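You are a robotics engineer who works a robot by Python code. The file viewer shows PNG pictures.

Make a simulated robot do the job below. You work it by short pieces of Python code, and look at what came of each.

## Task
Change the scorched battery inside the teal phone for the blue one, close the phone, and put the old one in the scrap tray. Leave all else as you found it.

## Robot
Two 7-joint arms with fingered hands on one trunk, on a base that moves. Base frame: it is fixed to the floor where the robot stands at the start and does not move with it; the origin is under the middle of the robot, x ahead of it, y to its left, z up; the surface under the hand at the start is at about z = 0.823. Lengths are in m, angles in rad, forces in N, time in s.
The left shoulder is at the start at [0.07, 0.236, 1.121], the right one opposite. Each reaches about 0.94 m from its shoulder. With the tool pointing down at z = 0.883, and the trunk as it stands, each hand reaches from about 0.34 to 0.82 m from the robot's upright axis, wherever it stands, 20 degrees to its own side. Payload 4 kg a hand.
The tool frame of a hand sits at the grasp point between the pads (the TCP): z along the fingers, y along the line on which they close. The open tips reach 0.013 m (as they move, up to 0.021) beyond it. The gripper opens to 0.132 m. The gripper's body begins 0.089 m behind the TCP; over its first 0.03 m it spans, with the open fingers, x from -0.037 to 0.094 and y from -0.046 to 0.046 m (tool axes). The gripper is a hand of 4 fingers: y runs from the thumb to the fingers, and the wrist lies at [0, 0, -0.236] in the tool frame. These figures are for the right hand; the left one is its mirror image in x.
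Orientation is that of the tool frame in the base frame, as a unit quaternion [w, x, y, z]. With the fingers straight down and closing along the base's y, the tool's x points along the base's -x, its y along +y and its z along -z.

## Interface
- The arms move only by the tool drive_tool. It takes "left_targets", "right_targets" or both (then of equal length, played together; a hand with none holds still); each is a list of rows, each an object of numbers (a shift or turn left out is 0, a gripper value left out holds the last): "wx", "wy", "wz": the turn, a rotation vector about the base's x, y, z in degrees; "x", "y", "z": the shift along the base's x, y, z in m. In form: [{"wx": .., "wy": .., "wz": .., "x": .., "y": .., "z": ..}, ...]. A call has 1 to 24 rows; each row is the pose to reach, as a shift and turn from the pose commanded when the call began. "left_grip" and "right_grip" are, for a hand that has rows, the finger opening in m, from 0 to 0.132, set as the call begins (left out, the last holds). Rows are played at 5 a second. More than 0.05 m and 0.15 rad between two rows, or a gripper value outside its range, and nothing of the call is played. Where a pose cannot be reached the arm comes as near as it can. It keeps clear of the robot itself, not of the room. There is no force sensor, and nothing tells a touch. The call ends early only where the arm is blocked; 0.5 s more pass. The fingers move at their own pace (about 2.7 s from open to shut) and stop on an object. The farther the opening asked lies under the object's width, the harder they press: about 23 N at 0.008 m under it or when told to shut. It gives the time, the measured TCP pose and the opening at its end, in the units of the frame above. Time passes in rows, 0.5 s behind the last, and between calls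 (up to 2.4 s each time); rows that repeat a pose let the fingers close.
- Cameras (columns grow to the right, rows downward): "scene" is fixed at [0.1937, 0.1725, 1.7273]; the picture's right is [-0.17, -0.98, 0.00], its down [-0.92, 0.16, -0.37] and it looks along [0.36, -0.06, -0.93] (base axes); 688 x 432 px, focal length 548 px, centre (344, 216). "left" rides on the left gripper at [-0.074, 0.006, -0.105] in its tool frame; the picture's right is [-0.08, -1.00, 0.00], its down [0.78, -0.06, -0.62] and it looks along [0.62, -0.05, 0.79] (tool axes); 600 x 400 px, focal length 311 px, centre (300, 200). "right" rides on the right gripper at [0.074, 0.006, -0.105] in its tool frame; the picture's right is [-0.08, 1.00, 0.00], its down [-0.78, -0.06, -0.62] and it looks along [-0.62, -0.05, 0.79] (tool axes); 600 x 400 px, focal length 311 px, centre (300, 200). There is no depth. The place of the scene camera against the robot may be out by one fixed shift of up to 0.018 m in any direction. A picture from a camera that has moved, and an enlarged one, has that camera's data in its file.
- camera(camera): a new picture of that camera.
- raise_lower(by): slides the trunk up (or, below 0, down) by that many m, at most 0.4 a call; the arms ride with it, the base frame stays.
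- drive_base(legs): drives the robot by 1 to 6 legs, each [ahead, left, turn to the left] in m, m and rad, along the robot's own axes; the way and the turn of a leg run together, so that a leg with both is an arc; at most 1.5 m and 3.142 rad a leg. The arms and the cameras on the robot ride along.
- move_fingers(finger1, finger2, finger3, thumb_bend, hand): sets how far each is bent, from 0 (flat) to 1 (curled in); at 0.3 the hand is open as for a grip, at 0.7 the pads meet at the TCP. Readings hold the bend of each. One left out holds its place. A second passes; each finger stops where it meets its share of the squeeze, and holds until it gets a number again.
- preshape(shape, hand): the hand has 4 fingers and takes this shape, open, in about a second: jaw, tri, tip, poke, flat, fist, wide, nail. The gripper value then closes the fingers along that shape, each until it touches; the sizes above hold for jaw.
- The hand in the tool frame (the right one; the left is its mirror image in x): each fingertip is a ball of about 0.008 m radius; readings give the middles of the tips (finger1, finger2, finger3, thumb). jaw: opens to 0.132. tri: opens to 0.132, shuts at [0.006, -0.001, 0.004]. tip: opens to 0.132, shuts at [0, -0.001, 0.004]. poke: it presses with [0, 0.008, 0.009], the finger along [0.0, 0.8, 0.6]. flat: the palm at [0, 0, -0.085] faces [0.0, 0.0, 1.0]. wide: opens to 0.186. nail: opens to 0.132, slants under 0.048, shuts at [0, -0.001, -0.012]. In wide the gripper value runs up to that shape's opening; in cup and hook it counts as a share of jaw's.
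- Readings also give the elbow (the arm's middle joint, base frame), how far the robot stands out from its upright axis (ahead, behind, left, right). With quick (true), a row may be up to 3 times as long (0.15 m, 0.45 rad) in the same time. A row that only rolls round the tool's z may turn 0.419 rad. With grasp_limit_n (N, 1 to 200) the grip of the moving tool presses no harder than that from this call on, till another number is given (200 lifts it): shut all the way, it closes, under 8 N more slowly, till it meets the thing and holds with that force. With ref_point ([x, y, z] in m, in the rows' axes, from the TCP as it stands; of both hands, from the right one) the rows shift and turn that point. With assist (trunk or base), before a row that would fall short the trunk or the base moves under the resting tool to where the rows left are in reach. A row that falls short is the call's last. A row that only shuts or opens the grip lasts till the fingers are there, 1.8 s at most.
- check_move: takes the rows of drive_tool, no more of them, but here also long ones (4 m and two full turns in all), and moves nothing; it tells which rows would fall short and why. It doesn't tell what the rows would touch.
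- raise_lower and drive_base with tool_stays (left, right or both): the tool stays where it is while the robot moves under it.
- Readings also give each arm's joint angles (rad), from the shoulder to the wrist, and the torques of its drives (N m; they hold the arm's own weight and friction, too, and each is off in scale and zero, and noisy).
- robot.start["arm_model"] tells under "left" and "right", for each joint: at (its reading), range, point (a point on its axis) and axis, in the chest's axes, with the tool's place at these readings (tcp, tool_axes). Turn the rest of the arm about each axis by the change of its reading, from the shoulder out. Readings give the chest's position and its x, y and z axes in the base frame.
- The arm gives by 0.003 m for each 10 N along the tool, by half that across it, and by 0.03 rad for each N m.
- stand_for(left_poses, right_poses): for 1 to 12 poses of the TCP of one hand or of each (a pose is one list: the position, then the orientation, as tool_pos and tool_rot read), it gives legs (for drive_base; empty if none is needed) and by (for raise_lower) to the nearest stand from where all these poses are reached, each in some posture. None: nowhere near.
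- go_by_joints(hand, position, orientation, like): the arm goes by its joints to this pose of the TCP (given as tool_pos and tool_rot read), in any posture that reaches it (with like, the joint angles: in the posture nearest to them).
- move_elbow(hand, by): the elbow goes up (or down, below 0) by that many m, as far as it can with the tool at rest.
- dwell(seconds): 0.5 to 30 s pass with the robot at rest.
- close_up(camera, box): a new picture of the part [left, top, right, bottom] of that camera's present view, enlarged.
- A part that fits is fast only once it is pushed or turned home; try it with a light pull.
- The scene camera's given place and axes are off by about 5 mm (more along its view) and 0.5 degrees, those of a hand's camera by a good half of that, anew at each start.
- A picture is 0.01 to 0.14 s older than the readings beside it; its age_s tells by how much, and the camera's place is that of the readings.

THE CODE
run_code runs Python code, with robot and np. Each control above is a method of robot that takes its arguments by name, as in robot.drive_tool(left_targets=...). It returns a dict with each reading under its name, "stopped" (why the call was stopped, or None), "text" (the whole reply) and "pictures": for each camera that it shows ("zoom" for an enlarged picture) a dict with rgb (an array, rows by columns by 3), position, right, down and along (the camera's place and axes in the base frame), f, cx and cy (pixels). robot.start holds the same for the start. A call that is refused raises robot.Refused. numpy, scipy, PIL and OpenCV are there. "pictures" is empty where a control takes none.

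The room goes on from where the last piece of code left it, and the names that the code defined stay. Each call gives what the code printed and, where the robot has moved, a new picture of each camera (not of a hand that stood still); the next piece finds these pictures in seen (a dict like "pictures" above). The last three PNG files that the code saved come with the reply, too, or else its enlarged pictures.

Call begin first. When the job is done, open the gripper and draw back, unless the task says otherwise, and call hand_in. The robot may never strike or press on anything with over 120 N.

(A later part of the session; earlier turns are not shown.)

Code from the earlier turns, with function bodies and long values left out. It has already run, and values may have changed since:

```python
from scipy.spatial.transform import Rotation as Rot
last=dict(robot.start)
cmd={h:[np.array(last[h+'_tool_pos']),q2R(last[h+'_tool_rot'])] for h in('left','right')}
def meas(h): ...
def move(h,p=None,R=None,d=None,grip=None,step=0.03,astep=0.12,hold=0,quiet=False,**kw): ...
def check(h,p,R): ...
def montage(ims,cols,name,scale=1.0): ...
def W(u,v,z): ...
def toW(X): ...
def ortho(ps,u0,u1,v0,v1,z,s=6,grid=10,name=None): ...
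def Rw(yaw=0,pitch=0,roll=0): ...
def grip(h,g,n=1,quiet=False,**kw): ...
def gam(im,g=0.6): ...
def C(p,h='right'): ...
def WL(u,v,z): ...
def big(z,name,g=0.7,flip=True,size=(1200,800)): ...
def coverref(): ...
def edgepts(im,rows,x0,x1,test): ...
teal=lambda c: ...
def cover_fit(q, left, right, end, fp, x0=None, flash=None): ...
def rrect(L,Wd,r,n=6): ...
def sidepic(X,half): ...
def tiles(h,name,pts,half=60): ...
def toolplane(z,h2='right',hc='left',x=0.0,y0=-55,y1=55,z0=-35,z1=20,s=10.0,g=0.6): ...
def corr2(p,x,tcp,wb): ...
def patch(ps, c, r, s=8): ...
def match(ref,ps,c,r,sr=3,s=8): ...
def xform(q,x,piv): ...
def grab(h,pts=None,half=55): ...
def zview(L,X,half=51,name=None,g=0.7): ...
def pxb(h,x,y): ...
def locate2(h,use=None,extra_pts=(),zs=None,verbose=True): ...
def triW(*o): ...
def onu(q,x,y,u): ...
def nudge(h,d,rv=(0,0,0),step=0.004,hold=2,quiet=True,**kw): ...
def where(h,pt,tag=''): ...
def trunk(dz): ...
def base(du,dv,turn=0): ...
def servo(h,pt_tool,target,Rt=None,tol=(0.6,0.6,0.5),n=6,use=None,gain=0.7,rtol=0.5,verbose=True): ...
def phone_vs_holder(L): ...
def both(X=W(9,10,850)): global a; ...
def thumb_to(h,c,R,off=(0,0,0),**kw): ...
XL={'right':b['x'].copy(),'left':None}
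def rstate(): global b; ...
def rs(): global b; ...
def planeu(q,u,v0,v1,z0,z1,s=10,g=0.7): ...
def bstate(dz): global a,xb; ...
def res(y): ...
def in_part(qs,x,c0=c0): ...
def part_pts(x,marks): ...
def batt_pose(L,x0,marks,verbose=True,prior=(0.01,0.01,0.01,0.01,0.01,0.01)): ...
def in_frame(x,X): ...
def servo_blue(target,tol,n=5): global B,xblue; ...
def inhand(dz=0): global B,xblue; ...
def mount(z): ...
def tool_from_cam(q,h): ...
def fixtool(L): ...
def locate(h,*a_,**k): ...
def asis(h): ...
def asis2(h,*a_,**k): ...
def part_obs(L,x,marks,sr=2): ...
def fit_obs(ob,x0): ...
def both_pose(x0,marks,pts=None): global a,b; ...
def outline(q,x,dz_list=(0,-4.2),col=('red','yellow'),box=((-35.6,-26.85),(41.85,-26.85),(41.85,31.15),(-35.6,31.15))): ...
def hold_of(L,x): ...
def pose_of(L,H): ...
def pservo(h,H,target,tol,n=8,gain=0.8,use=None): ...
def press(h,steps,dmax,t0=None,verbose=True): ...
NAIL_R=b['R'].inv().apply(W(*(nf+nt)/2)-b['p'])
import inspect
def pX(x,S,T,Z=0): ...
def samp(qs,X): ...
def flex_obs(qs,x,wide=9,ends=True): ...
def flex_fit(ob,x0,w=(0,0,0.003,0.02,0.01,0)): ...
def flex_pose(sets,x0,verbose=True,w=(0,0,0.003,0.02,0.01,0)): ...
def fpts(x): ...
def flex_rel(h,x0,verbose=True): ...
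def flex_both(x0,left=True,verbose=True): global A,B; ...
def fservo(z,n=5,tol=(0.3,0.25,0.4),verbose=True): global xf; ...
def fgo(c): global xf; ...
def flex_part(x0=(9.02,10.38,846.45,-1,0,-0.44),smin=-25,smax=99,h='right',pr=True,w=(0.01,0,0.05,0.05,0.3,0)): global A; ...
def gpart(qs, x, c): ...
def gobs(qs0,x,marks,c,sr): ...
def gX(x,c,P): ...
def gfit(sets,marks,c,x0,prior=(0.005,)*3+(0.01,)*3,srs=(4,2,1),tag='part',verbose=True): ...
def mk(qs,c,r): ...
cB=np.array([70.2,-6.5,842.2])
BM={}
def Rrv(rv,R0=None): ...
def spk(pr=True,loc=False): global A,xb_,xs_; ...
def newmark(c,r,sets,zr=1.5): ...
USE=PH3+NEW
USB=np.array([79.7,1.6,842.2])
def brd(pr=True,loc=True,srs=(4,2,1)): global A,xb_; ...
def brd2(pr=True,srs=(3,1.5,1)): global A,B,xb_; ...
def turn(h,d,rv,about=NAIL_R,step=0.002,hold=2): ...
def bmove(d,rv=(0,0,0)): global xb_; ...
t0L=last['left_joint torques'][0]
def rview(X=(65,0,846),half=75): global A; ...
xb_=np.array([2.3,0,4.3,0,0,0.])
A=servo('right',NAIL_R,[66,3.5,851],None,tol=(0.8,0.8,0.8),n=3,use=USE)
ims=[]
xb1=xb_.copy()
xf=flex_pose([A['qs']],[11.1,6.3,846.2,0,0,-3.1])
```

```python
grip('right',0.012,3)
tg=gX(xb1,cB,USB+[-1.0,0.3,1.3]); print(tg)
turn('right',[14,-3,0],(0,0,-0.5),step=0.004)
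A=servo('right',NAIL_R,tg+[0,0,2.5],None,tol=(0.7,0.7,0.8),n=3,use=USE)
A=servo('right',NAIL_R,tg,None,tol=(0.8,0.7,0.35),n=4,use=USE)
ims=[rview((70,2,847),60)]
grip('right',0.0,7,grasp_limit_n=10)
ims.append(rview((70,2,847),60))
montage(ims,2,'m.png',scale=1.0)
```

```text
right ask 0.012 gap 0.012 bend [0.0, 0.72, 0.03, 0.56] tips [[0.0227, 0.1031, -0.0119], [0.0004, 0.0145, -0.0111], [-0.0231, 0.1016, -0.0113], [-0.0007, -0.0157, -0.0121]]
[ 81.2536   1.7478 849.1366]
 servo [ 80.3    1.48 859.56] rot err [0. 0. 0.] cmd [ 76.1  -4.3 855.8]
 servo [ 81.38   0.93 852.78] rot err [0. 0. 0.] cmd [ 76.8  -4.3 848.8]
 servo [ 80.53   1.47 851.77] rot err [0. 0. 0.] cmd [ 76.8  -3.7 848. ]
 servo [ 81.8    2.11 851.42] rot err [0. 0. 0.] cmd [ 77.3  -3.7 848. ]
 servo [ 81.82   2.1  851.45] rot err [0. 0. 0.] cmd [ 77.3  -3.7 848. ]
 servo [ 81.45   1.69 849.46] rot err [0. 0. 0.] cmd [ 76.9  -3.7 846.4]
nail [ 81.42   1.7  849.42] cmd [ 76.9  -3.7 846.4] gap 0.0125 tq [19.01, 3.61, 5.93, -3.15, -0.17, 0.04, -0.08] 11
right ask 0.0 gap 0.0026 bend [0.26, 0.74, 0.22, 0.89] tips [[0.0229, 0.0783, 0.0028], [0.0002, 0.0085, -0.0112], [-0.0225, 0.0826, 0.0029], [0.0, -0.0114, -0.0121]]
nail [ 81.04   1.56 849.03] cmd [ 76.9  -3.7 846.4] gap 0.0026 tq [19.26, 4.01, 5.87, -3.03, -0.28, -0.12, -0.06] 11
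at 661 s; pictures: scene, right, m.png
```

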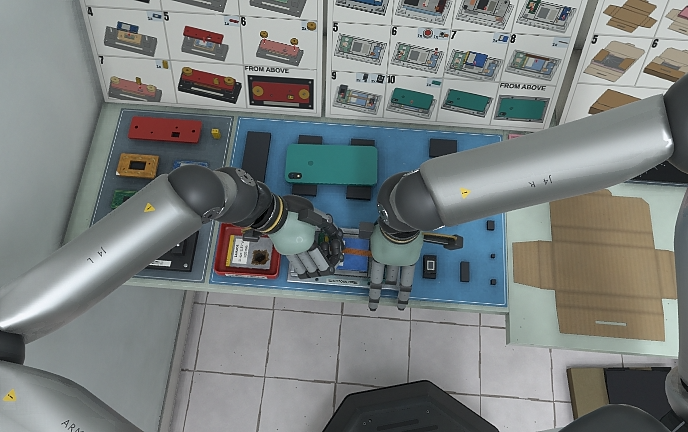

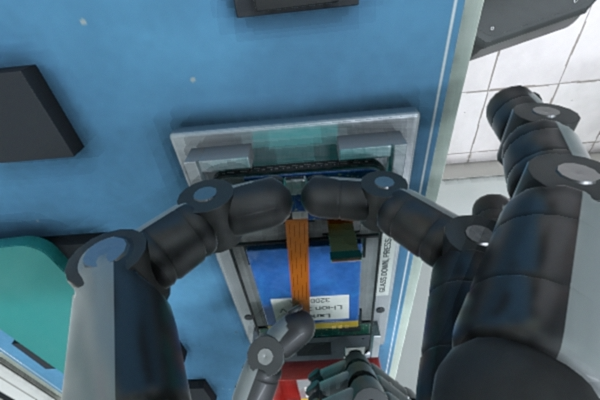

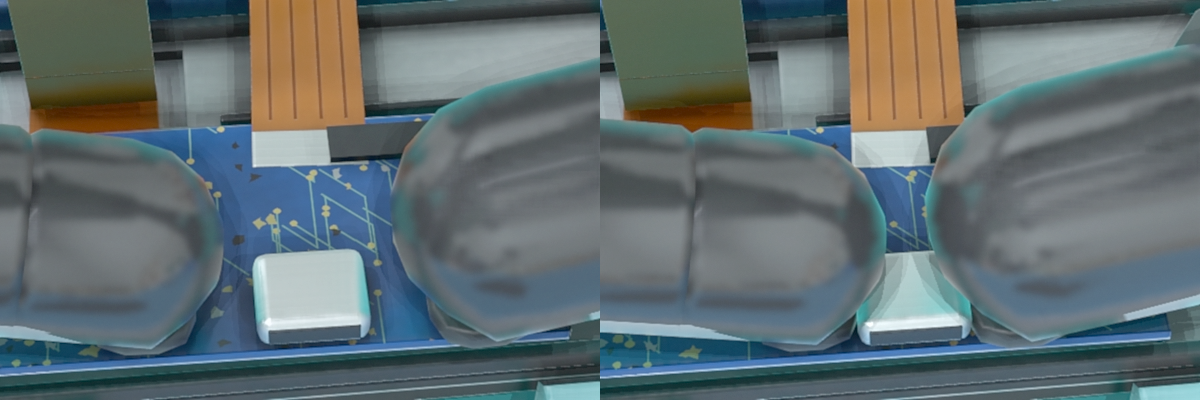

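```python
nudge('left',[0,0,-3],step=0.0015,hold=1); print('dtq',round(t0L-last['left_joint torques'][0],2))
ims=[rview((70,2,847),60)]
for i in range(3):
    nudge('right',[0,1.2,0],step=0.0004,hold=1); ims.append(rview((70,2,847),60))
    xf=flex_pose([A['qs']],xf,w=(0.01,0,0.05,0.05,0.3,0))
montage(ims,2,'m.png',scale=1.0)
```

```text
dtq 5.14
nail [ 81.11   1.53 849.08] cmd [ 76.9  -3.7 846.4] gap 0.0026 tq [19.02, 3.82, 5.5, -3.03, -0.51, 0.07, -0.05] 11
nail [ 81.11   1.78 849.02] cmd [ 76.9  -2.5 846.4] gap 0.0027 tq [18.79, 4.3, 4.5, -2.51, -0.95, 0.16, -0.05] 11
flex: too few 4
nail [ 81.18   2.69 848.97] cmd [ 76.9  -1.3 846.4] gap 0.0028 tq [19.12, 4.65, 4.25, -2.88, -1.11, -0.07, -0.04] 11
flex: too few 4
nail [ 81.2    3.51 848.98] cmd [ 76.9  -0.1 846.4] gap 0.0028 tq [19.47, 4.52, 4.13, -3.26, -1.19, -0.23, 0.01] 11
flex: too few 4
at 664 s; pictures: scene, m.png
```

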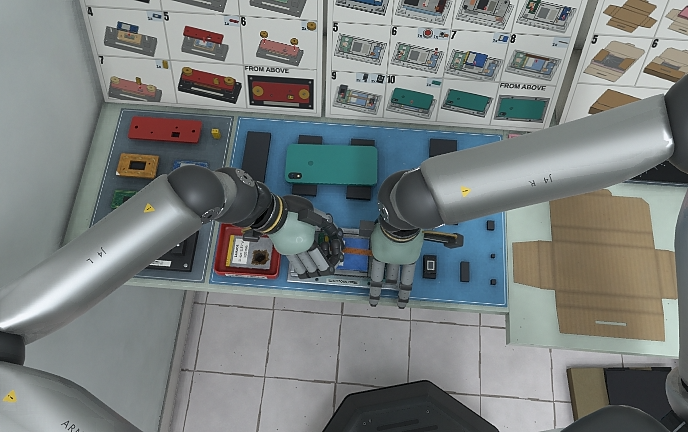

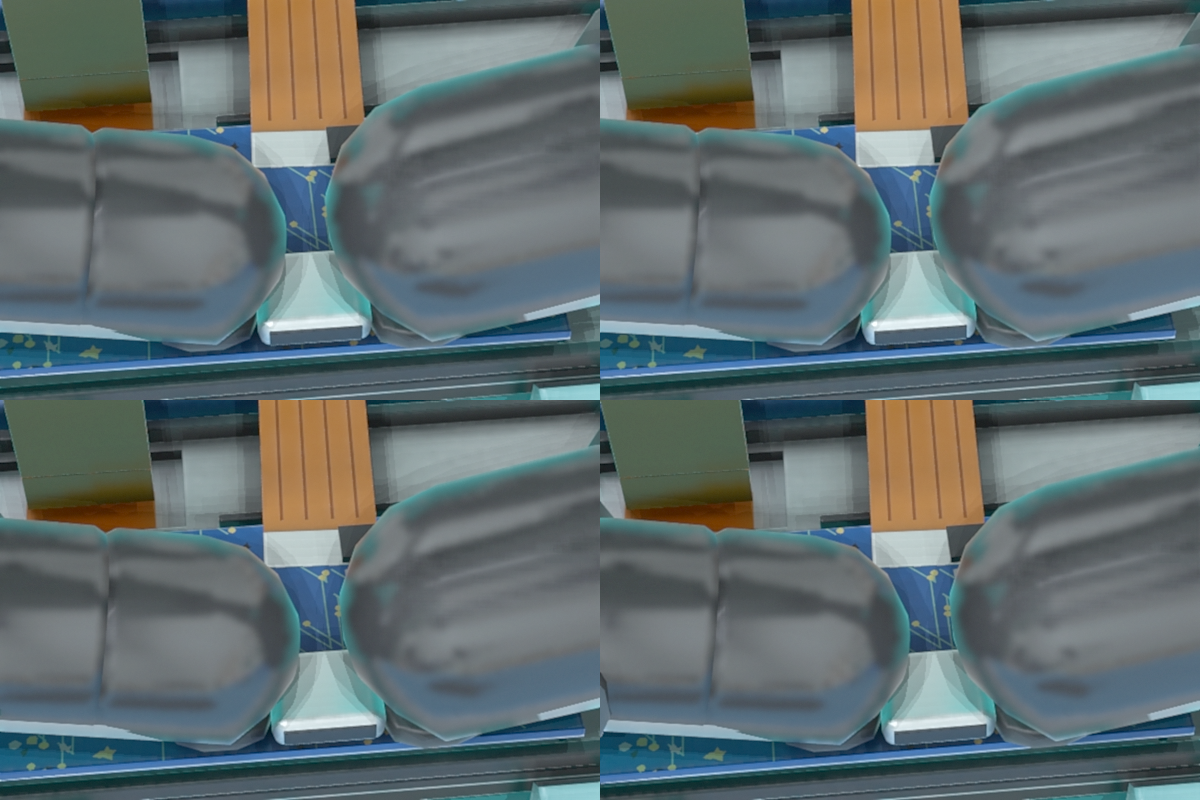

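```python
nudge('right',[0,-1.6,0],step=0.0006,hold=1)
grip('right',0.0,4,grasp_limit_n=22)
ims=[rview((70,2,847),60)]
for i in range(3):
    nudge('right',[1.3,0,0],step=0.0004,hold=1); ims.append(rview((70,2,847),60))
montage(ims,2,'m.png',scale=1.0)
B=locate('left',use=USE); zview(B,W(-25,8,846),half=90,name='l.png');
```

```text
right ask 0.0 gap 0.0016 bend [0.27, 0.74, 0.26, 0.89] tips [[0.0229, 0.0783, 0.0028], [0.0002, 0.0085, -0.0112], [-0.0235, 0.0778, 0.0041], [0.0, -0.0116, -0.0125]]
nail [ 81.04   2.92 849.19] cmd [ 76.9  -1.7 846.4] gap 0.0016 tq [19.63, 4.15, 5.51, -3.02, -0.56, 0.05, 0.0] 11
nail [ 81.22   2.87 849.36] cmd [ 78.2  -1.7 846.4] gap 0.0012 tq [19.31, 4.29, 3.46, -1.65, -1.6, 0.46, 0.01] 11
nail [ 81.19   2.92 849.33] cmd [ 79.5  -1.7 846.4] gap 0.0012 tq [19.08, 4.4, 3.69, -1.8, -1.65, 0.48, 0.02] 11
nail [ 81.29   2.98 849.39] cmd [ 80.8  -1.7 846.4] gap 0.0012 tq [19.1, 5.0, 2.77, -1.38, -2.14, 0.66, 0.01] 11
left n 9 good 9 TCP(P) [-14.79   8.36 860.91] minus reading [-1.66  1.43 -3.29] rot [ 1.09 -0.59 -0.48]
at 670 s; pictures: scene, m.png, l.png
```

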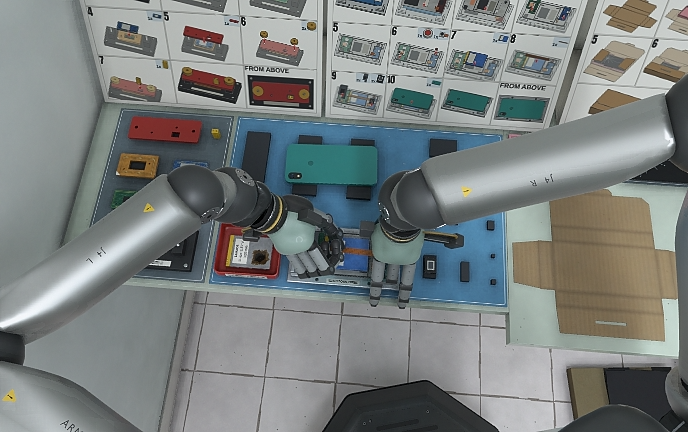

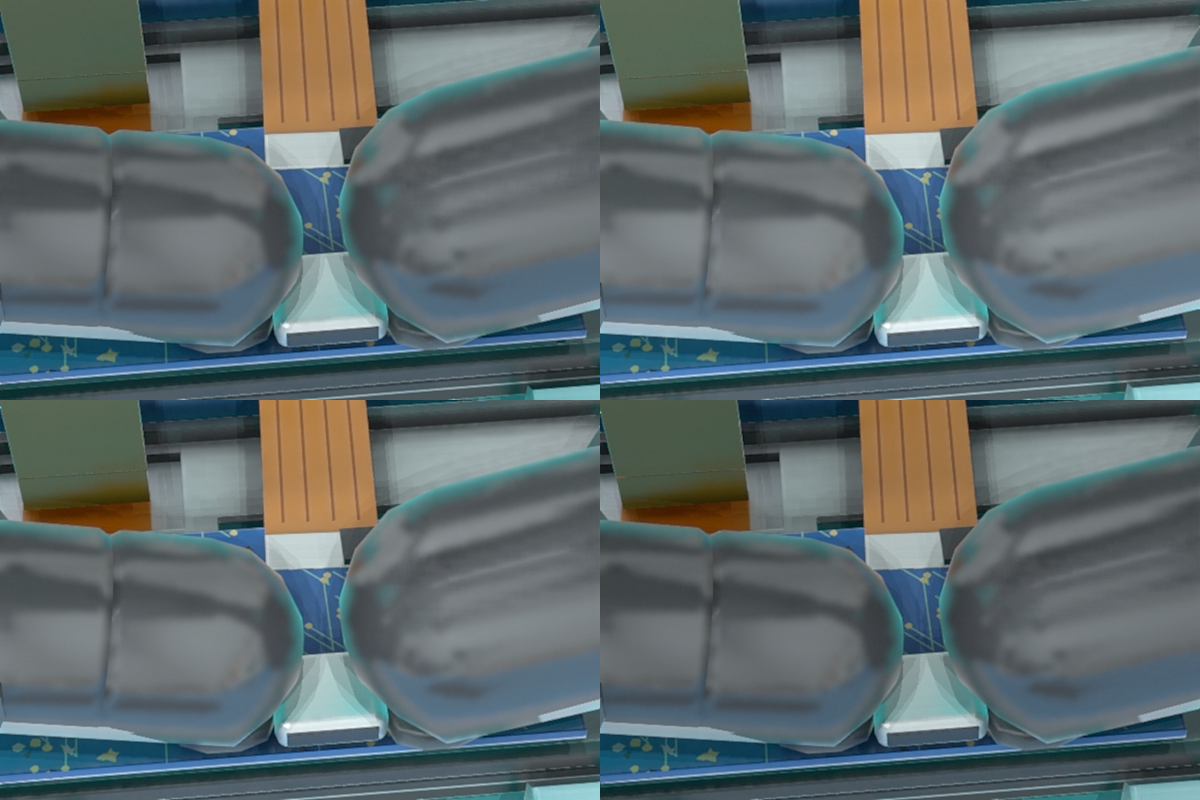

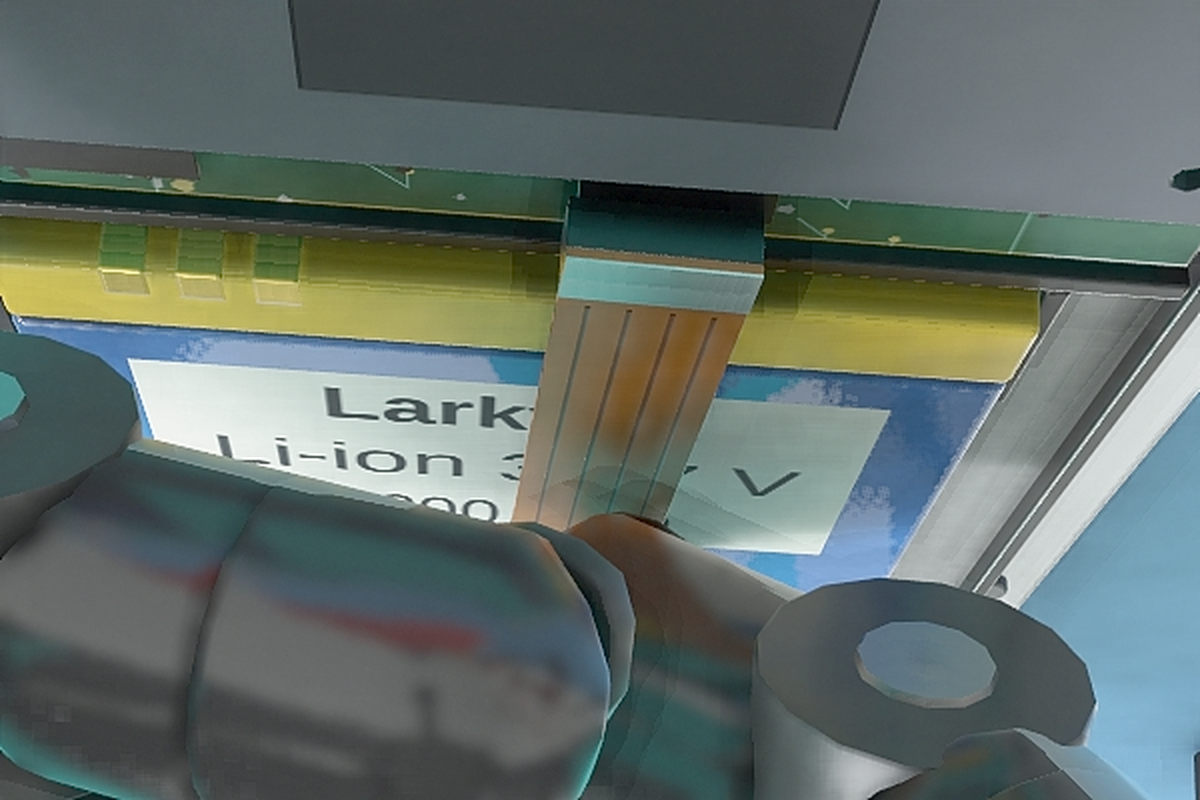

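```python
ims=[]
for i in range(4):
    nudge('right',[1.3,0,0],step=0.0004,hold=1); ims.append(rview((70,2,847),60))
    if toW(A['p']+A['R'].apply(NAIL_R))[0]>83.5: break
montage(ims,2,'m.png',scale=1.0)
B=locate('left',use=USE); zview(B,W(-25,8,846),half=90,name='l.png');
```

```text
nail [ 81.35   2.86 849.47] cmd [ 82.1  -1.7 846.4] gap 0.0011 tq [18.96, 5.15, 1.3, 0.72, -3.34, 1.58, 0.02] 11
nail [ 81.46   3.03 849.71] cmd [ 83.4  -1.7 846.4] gap 0.0006 tq [18.86, 5.4, 0.09, 0.8, -4.03, 1.64, -0.01] 11
nail [ 85.54   3.76 850.29] cmd [ 84.7  -1.7 846.4] gap 0.0002 tq [19.3, 4.95, 1.6, 0.5, -3.05, 1.51, 0.01] 12
left n 9 good 9 TCP(P) [-14.65   8.66 860.73] minus reading [-1.76  1.47 -3.27] rot [ 1.08 -0.58 -0.39]
at 673 s; pictures: scene, right, m.png, l.png
```

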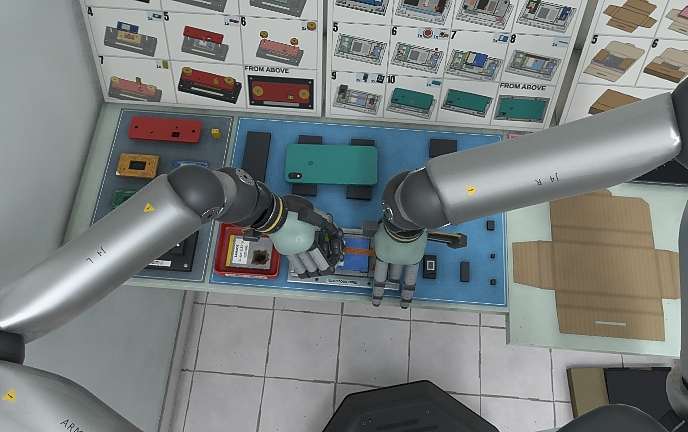

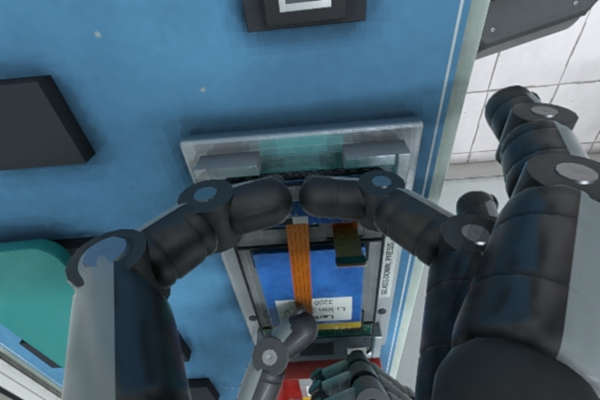

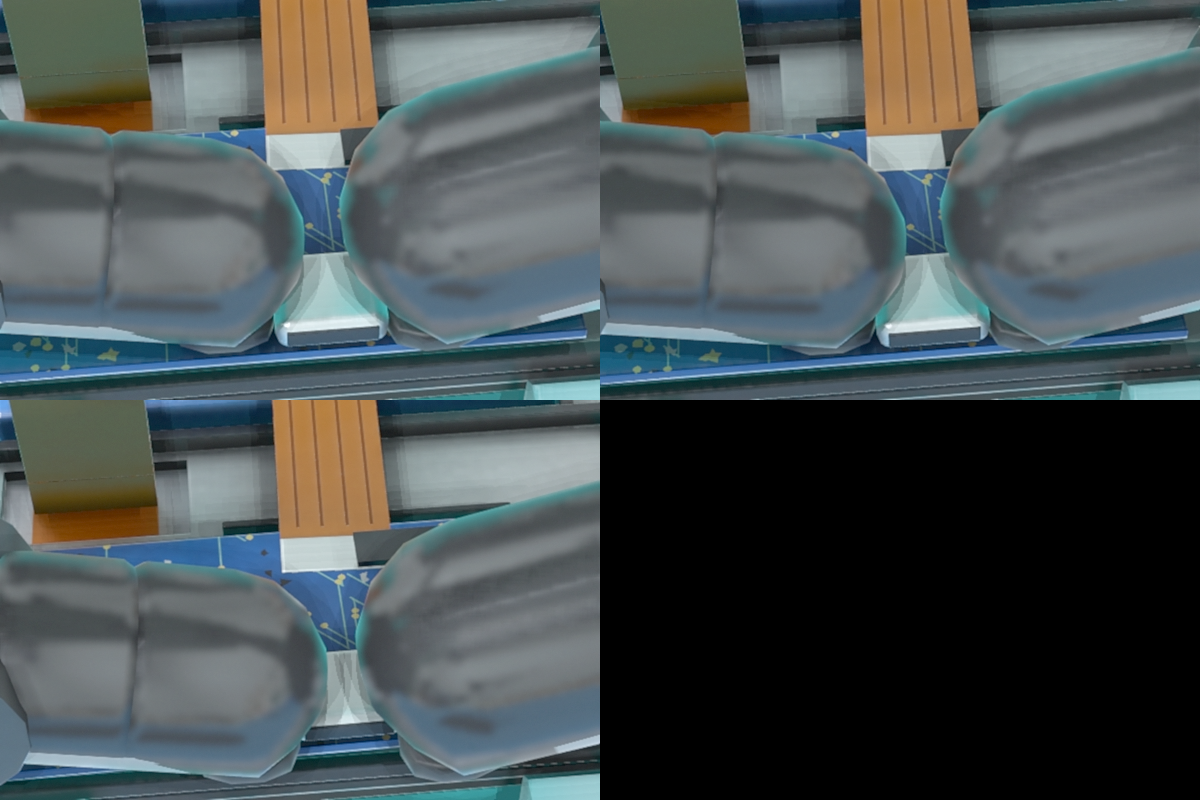

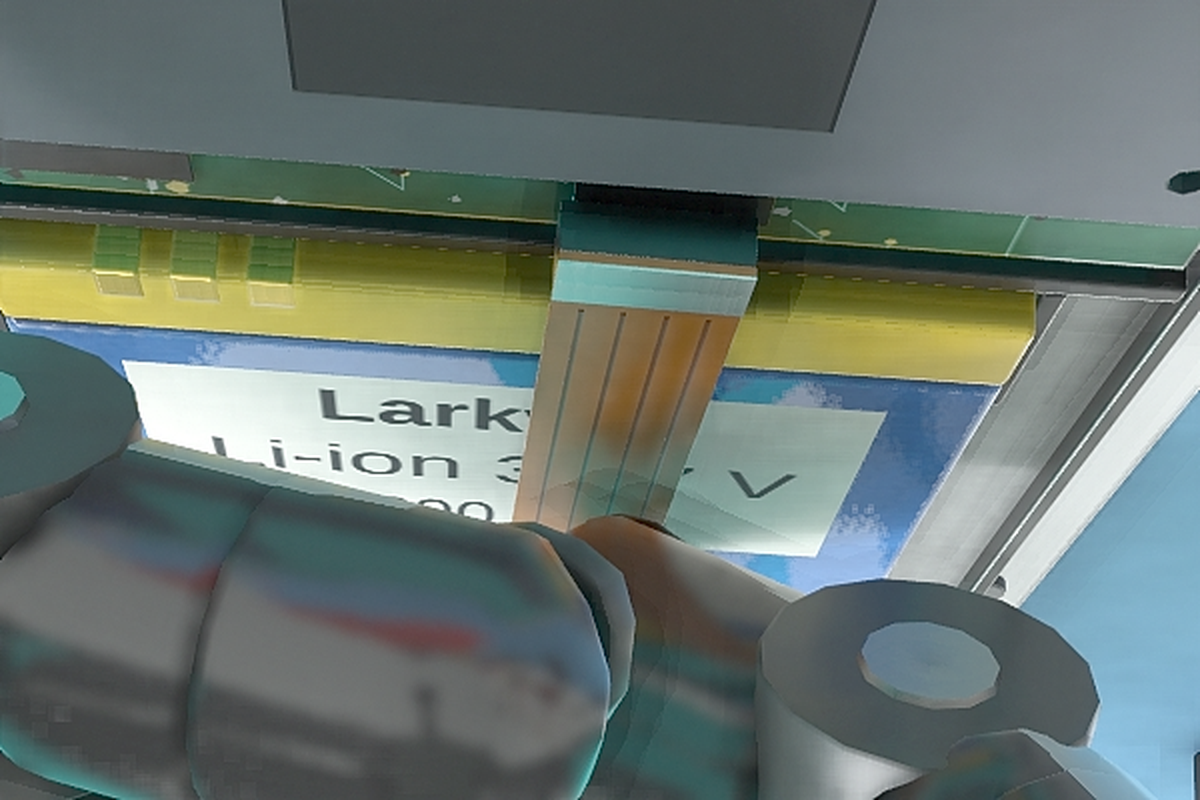

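```python
nudge('right',[-3.5,0,0],step=0.001,hold=1)
grip('right',0.016,5,grasp_limit_n=5)
nudge('right',[0,0,8],step=0.002)
nudge('right',[-22,0,12],step=0.006)
def state(x0f=None,tag=''):
    global xf,xb_,A
    pts=[W(*gX(xb_,cB,l['c'])) for l in BM.values()]+fpts(xf)
    A=locate('right',use=USE,extra_pts=pts,verbose=False)
    xb_=gfit([A['qs']],BM,cB,xb_,tag='board')
    xf=flex_pose([A['qs']],xf,w=(0.01,0,0.02,0.05,0.3,0))
    Rb=Rot.from_rotvec(np.radians(xb_[3:])); inb=lambda P:Rb.inv().apply(P-cB-xb_[:3])+cB
    print(tag,'in board frame: right plug',np.round(inb(toW(pX(xf,np.array(52.2),0.))),2),'left plug',np.round(inb(toW(pX(xf,np.array(-52.),0.))),2),'rel rot',np.round((Rb.inv()*Rot.from_rotvec(np.radians(xf[3:]))).as_rotvec(degrees=True),2))
xb_=xb1+[0,2,0,0,0,0]; xf=np.array([11.2,7.5,846.3,0,0,-2.5]); state()
zview(A,W(66,3,846),half=60,name='r.png');
```

```text
right ask 0.016 gap 0.0153 bend [0.02, 0.71, 0.05, 0.55] tips [[0.0228, 0.1004, -0.0095], [-0.0001, 0.0163, -0.011], [-0.0235, 0.098, -0.0078], [-0.0004, -0.0174, -0.0133]]
board [ 3.22  2.55  5.45 -0.19 -4.42  0.75] n 18 good 18 med 0.009
flex [ 11.47   7.83 846.09  -0.    -0.    -2.36] n 28 ends 1 rms 0.013 stations [14, 22, 30, 36, 42, 46, 48]
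 in board frame: right plug [ 60.44   3.26 841.42] left plug [-43.3    8.88 849.47] rel rot [ 0.1   4.43 -3.1 ]
at 680 s; pictures: scene, right, r.png
```

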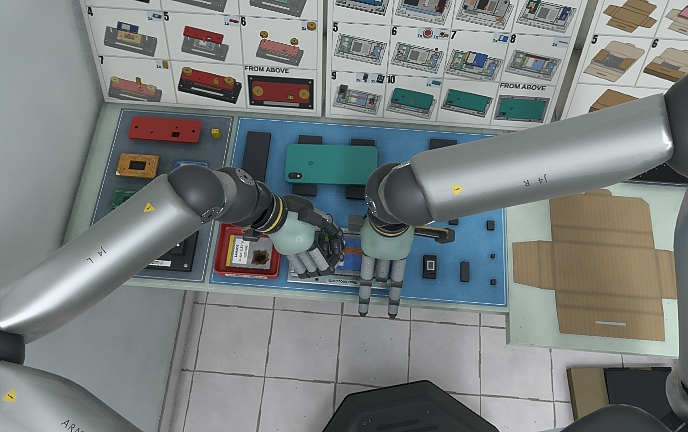

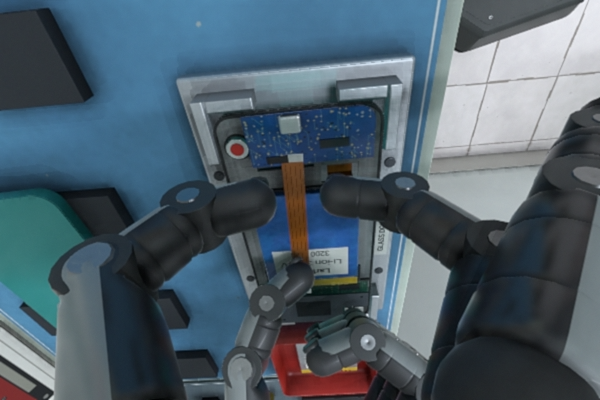

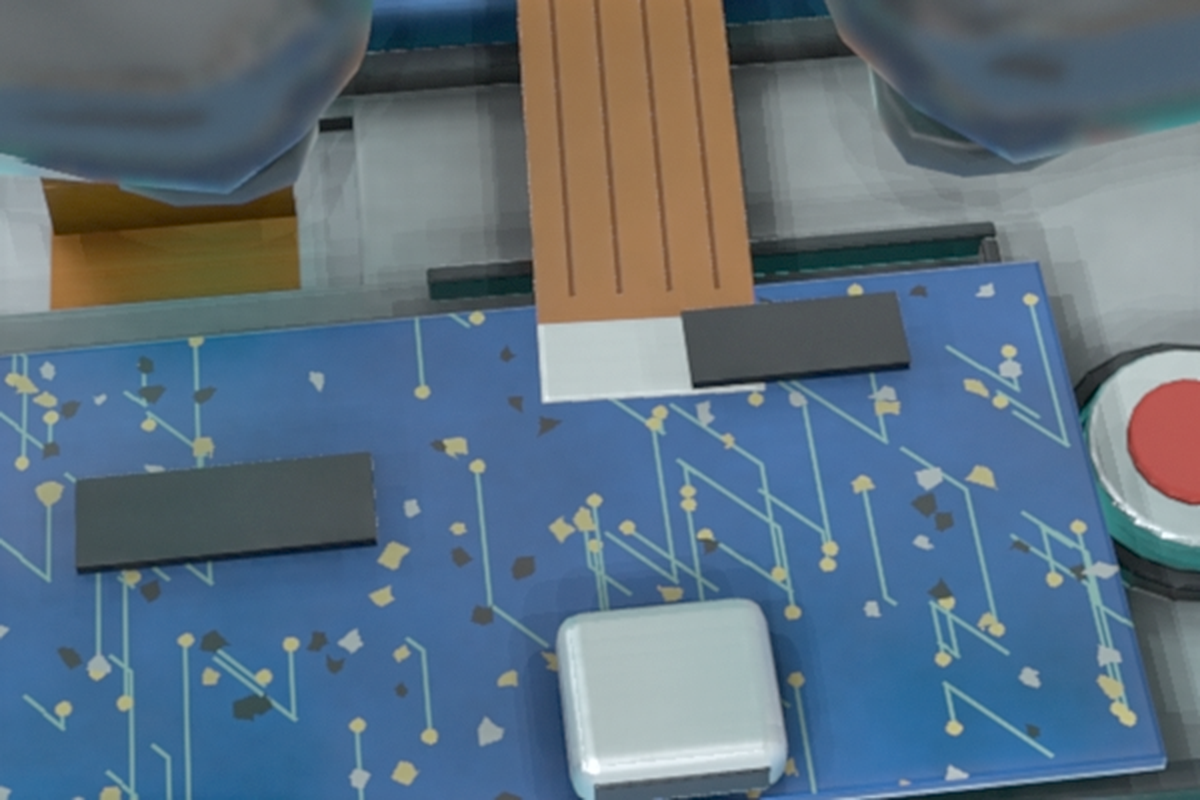

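```python
print(last['right_joint angles'] if 'right_joint angles' in last else [k for k in last.keys()])
print([ (j['range']) for j in robot.start['arm_model']['right']['joints']] if 'joints' in robot.start['arm_model']['right'] else robot.start['arm_model']['right'].keys())
move('right',W(85,5,895),Rw(90),quiet=True,step=0.01)
print(check('right',W(85,5,895),Rw(135))[:250])
print(check('right',W(85,5,895),Rw(179))[:400])
```

```text
[2.251, 0.024, -2.161, 1.918, -0.81, 0.461, 0.572]
dict_keys(['at', 'range', 'point', 'axis', 'slides', 'tcp', 'tool_axes'])
every row is in reach
right fingertips at the last pose, as now bent (base frame): [[0.39, -0.04, 0.905], [0.451, 0.024, 0.906], [0.365, -0.001, 0.907], [0.48, 0.041, 0.907]]
every row is in reach
right fingertips at the last pose, as now bent (base frame): [[0.46, -0.072, 0.905], [0.46, 0.016, 0.906], [0.416, -0.061, 0.907], [0.469, 0.049, 0.907]]
at 681 s; pictures: scene, right
```

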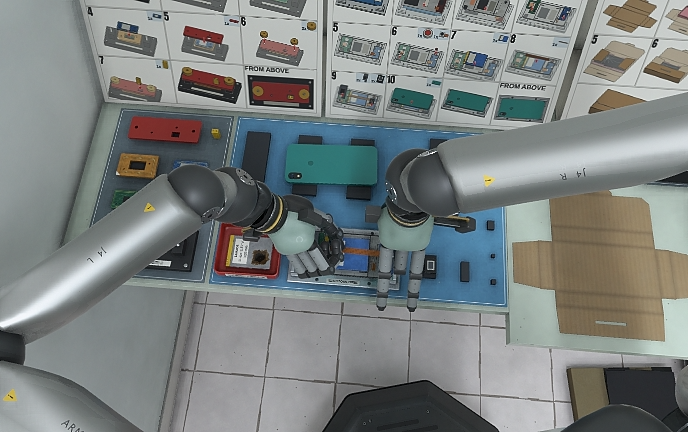

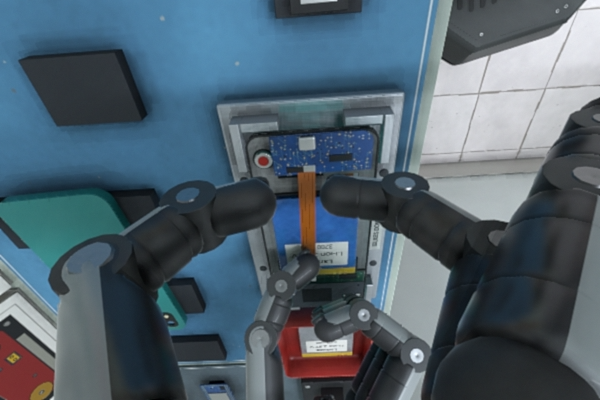

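```python
move('right',W(85,5,895),Rw(135),quiet=True,astep=0.1)
move('right',W(85,5,895),Rw(180),quiet=True,astep=0.1)
grip('right',0.009,3)
tg=gX(xb_,cB,USB+[0,0,1.3]); print(tg)
move('right',W(*(tg+[0,0,16]))-Rw(180).apply(NAIL_R),Rw(180),quiet=True,hold=2,step=0.008)
print(last['right_joint angles'])
XLsave=XL['right'].copy()
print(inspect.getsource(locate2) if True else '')
A=asis2('right',[W(*gX(xb_,cB,l['c'])) for l in BM.values()])
ortho(A['qs'],20,110,-45,45,847,s=9,name='o.png')
print(toW(A['p']+A['R'].apply(NAIL_R)))
```

```text
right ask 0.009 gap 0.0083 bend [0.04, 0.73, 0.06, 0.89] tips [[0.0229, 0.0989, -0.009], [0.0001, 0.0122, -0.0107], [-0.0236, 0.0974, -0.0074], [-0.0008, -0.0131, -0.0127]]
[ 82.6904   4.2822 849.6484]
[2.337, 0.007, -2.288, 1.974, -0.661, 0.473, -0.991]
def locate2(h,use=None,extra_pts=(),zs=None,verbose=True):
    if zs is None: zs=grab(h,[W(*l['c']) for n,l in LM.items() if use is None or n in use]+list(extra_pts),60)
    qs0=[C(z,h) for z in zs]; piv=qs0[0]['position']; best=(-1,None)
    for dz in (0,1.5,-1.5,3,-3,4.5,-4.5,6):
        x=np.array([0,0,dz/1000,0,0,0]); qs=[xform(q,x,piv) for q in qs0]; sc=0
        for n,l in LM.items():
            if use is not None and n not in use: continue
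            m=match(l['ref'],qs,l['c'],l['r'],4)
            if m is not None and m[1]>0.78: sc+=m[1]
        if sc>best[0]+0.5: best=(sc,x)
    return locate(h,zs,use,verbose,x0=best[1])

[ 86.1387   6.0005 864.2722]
at 688 s; pictures: scene, right, o.png
```

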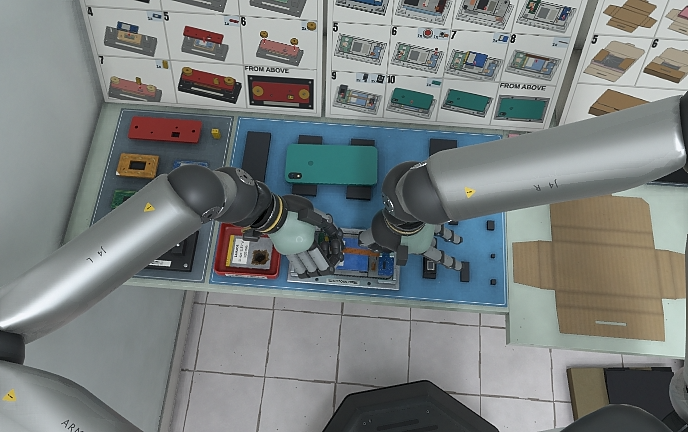

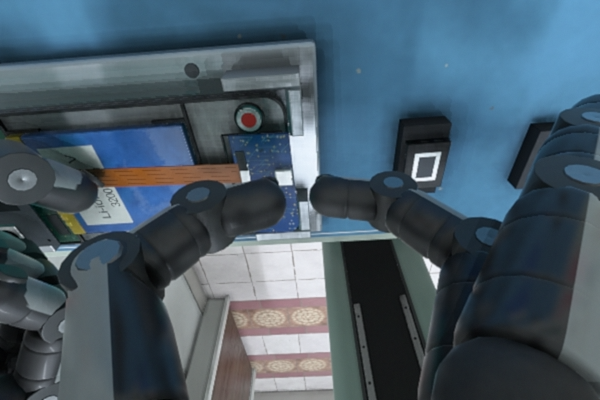

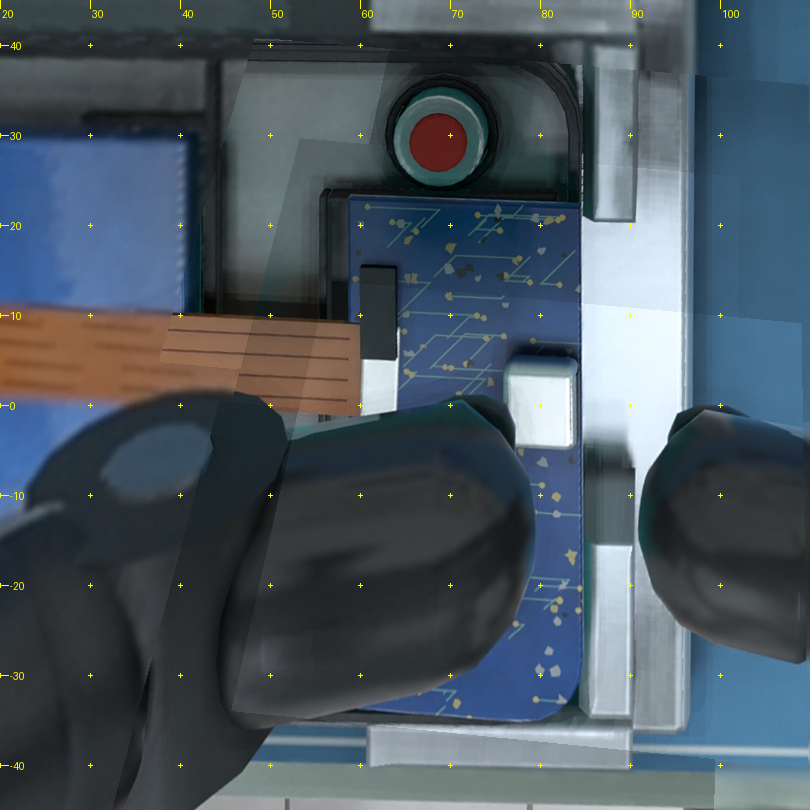

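```python
xbT=xb_.copy()   # true pose
turn('right',[0,0,0],(0,-3.8,0))
xb_=xbT+[-1.7,-2,0,0,0,0]
n=brd(loc=False,srs=(5,2,1))
Rb=Rot.from_rotvec(np.radians(xbT[3:]))
nudge('right',Rb.apply(np.array([0,0,6])-n),step=0.003); n=brd(loc=False,srs=(5,2,1))
nudge('right',Rb.apply(np.array([0,0,2.2])-n),step=0.002); n=brd(loc=False,srs=(5,2,1))
zview(A,W(*gX(xb_,cB,USB+[-4,0,0])),half=70,name='r.png');
```

```text
board [  2.24   0.63   1.77   7.8  -11.01   0.84] g 4 | lm None | nail-USB [ 9.08  5.68 15.95] cmd [ 84.4   4.5 862.3] tq 18.89
board [ 1.32 -0.73  4.13 -0.09 -4.68  0.56] g 12 | lm None | nail-USB [-2.23 -1.59  6.59] cmd [ 76.2  -1.3 851.7] tq 19.36
board [ 1.16 -0.33  5.23 -0.11 -4.81  0.48] g 12 | lm None | nail-USB [1.57 0.24 1.67] cmd [ 78.7   0.3 847.5] tq 18.9
at 692 s; pictures: scene, right, r.png
```

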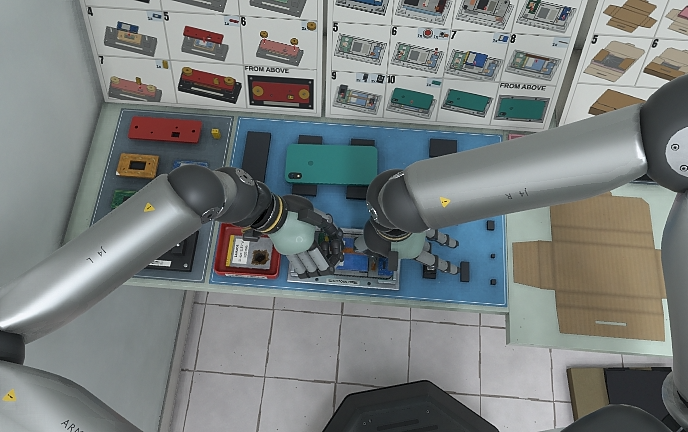

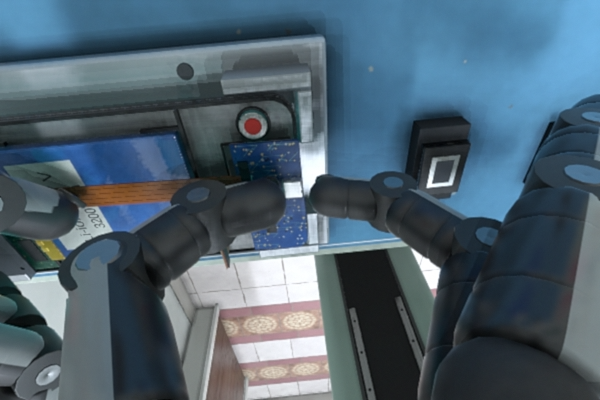

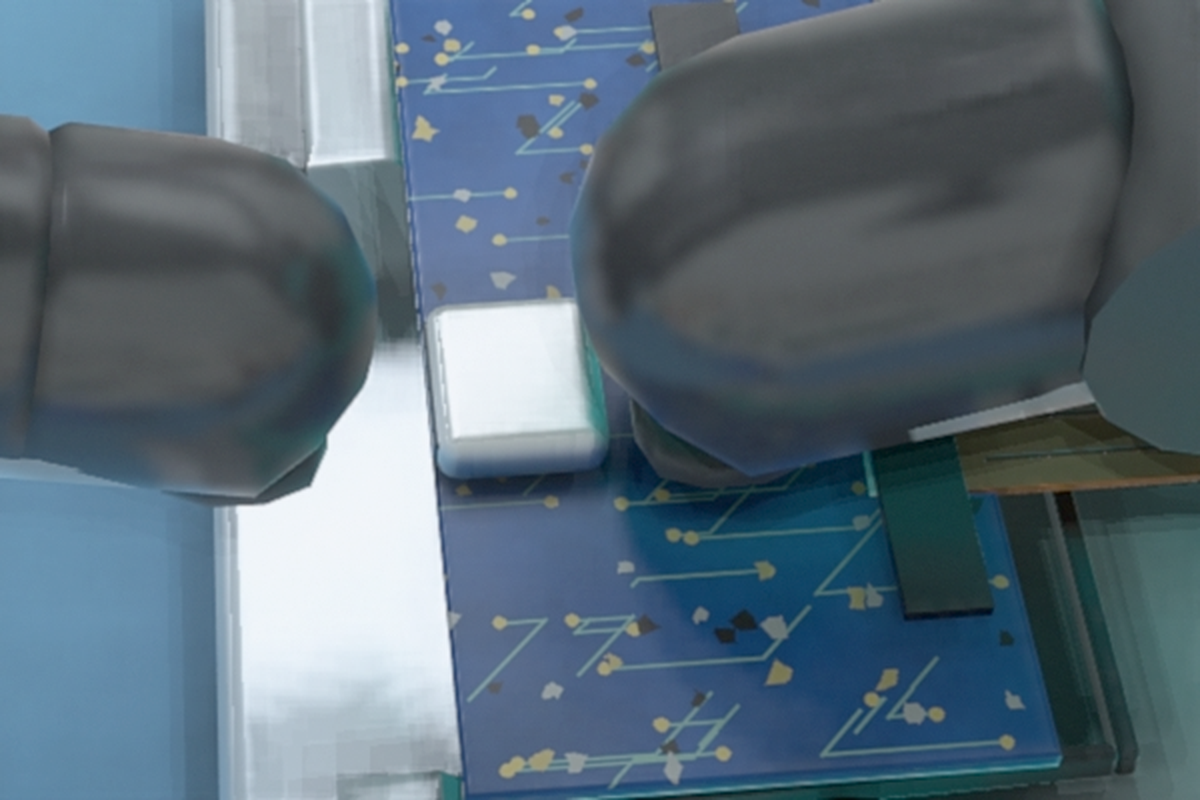

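```python
nudge('right',Rb.apply([-1.3,0,-0.7]),step=0.002); n=brd(loc=False)
grip('right',0.0,6,grasp_limit_n=22); n=brd(loc=False)
for i in range(2):
    nudge('left',[0,-0.3,-1.8],step=0.0015,hold=1); print('L dtq',round(t0L-last['left_joint torques'][0],2))
def pview(half=70):
    global A
    n=brd(loc=False,pr=False)
    q=zview(A,W(*gX(xb_,cB,[68,3,842.2])),half=half)
    print('board',np.round(xb_,2),gfit.good,'nail-USB',np.round(n,2),'cmd',np.round(toW(cmd['right'][0]),1),'read',np.round(toW(meas('right')[0]),1),'gap',last['right_finger_gap'],'tq',last['right_joint torques'],'tips',last['right_fingertips'][1][1:],last['right_fingertips'][3][1:])
    return gam(q['rgb'],0.7)
ims=[pview()]
for i in range(3):
    nudge('right',[2,0,0],step=0.0005,hold=1); ims.append(pview())
montage(ims,2,'m.png')
```

```text
board [ 2.17 -0.43  4.94 -0.04 -4.75  0.49] g 10 | lm None | nail-USB [0.58 0.56 1.26] cmd [ 77.5   0.3 846.7] tq 18.74
right ask 0.0 gap 0.0001 bend [0.26, 0.74, 0.24, 0.89] tips [[0.0227, 0.078, 0.004], [0.0005, 0.0093, -0.0092], [-0.0231, 0.0791, 0.0025], [-0.0002, -0.011, -0.0123]]
board [ 2.08 -0.3   4.89 -0.04 -4.75  0.56] g 10 | lm None | nail-USB [0.31 0.52 1.73] cmd [ 77.5   0.3 846.7] tq 18.89
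L dtq 7.89
L dtq 8.19
board [ 2.09 -0.39  4.97 -0.02 -4.75  0.57] 10 nail-USB [0.32 0.52 1.74] cmd [ 77.5   0.3 846.7] read [ 79.4   2.3 846.1] gap 0.0001 tq [18.64, 5.18, 4.63, -3.91, -0.22, -0.32, 0.02] tips [0.0078, -0.0102] [-0.011, -0.0123]
board [ 2.06 -0.67  5.37  0.07 -4.8   0.38] 10 nail-USB [0.4  0.5  1.91] cmd [ 79.5   0.3 846.7] read [ 80.2   1.5 846.3] gap 0.0001 tq [18.4, 5.25, 3.72, -2.03, -0.9, 0.39, -0.03] tips [0.0078, -0.0102] [-0.011, -0.0123]
board [ 2.29 -1.66  4.95  0.   -4.69  0.39] 10 nail-USB [0.89 0.5  2.19] cmd [ 81.5   0.3 846.7] read [ 80.4   1.2 846.1] gap 0.0001 tq [18.39, 5.52, 1.93, -0.72, -1.89, 1.05, -0.06] tips [0.0078, -0.0102] [-0.011, -0.0123]
board [ 2.14 -0.59  4.47 -0.09 -4.87  0.7 ] 11 nail-USB [1.56 0.53 2.34] cmd [ 83.5   0.3 846.7] read [ 81.2   1.1 847.3] gap 0.0001 tq [17.71, 5.02, 0.81, -0.88, -2.26, 0.9, -0.11] tips [0.0076, -0.0105] [-0.0118, -0.0123]
at 700 s; pictures: scene, right, m.png
```

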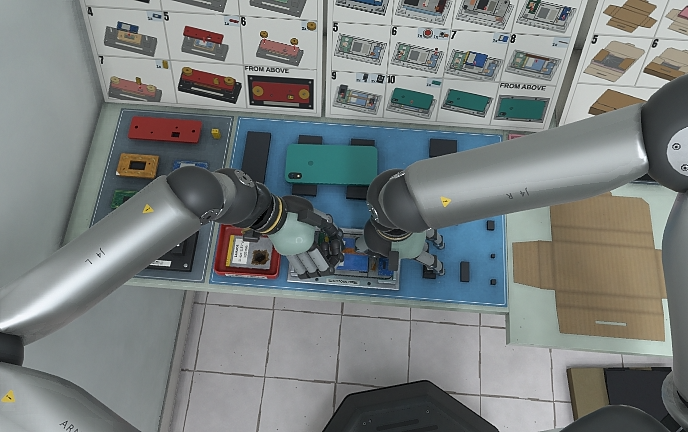

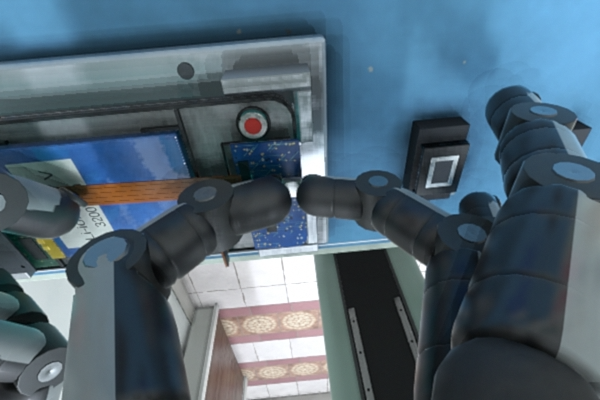

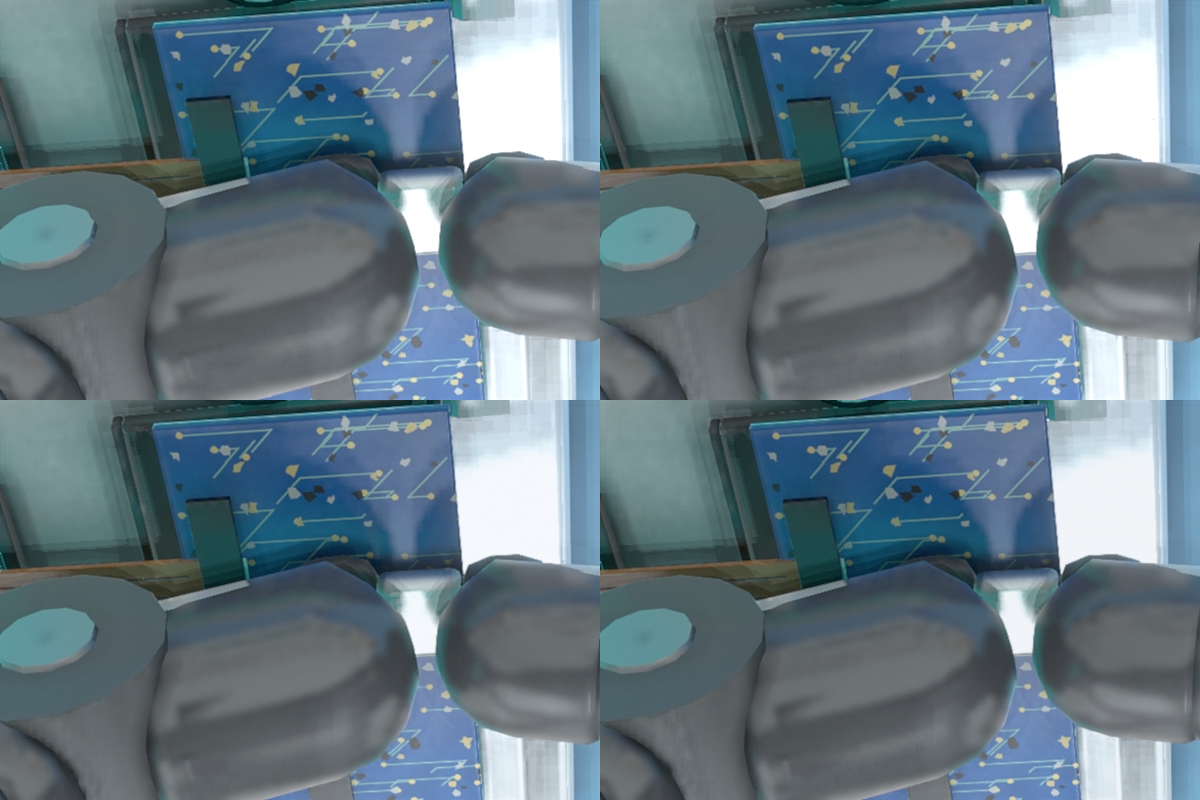

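```python
ims=[]
for i in range(4):
    nudge('right',[2.3,0,-0.5],step=0.0006,hold=1); ims.append(pview())
    if xb_[0]>5.5 or toW(meas('right')[0])[0]>toW(cmd['right'][0])[0]-1: break
montage(ims,2,'m.png')
print('L dtq',round(t0L-last['left_joint torques'][0],2))
B=locate('left',use=USE); zview(B,W(-25,8,846),half=90,name='l.png');
```

```text
board [ 1.94 -0.54  5.96 -0.14 -4.72  0.67] 11 nail-USB [2.08 0.51 2.43] cmd [ 85.8   0.3 846.2] read [ 82.6   2.  846.7] gap 0.0001 tq [18.07, 5.85, -0.14, 0.45, -3.03, 1.32, -0.08] tips [0.0076, -0.0105] [-0.0117, -0.0108]
board [ 2.45 -0.53  5.21 -0.05 -4.75  0.54] 11 nail-USB [2.92 0.52 2.53] cmd [ 88.1   0.3 845.7] read [ 82.9   2.2 847.3] gap 0.0001 tq [17.04, 5.71, -1.38, 0.98, -3.61, 1.96, -0.1] tips [0.0064, -0.0102] [-0.0123, -0.0113]
board [ 1.69 -0.28  3.97 -0.07 -4.74  0.59] 11 nail-USB [4.01 0.51 2.34] cmd [ 90.4   0.3 845.2] read [ 83.3   2.2 848.7] gap 0.0001 tq [16.88, 5.85, -3.4, 3.12, -4.57, 2.11, -0.1] tips [0.0051, -0.0101] [-0.0135, -0.0119]
board [ 1.61  0.41  4.66  0.05 -4.79  0.65] 11 nail-USB [5.   0.51 2.54] cmd [ 92.7   0.3 844.7] read [ 84.5   2.4 847.2] gap 0.0001 tq [16.82, 4.74, -2.46, 3.69, -4.62, 2.61, -0.05] tips [0.0033, -0.0102] [-0.0144, -0.0117]
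L dtq 8.08
left n 8 good 7 TCP(P) [-15.13   7.84 859.41] minus reading [-1.99  1.32 -4.68] rot [ 1.25 -1.43 -0.38]
at 705 s; pictures: scene, right, m.png, l.png
```

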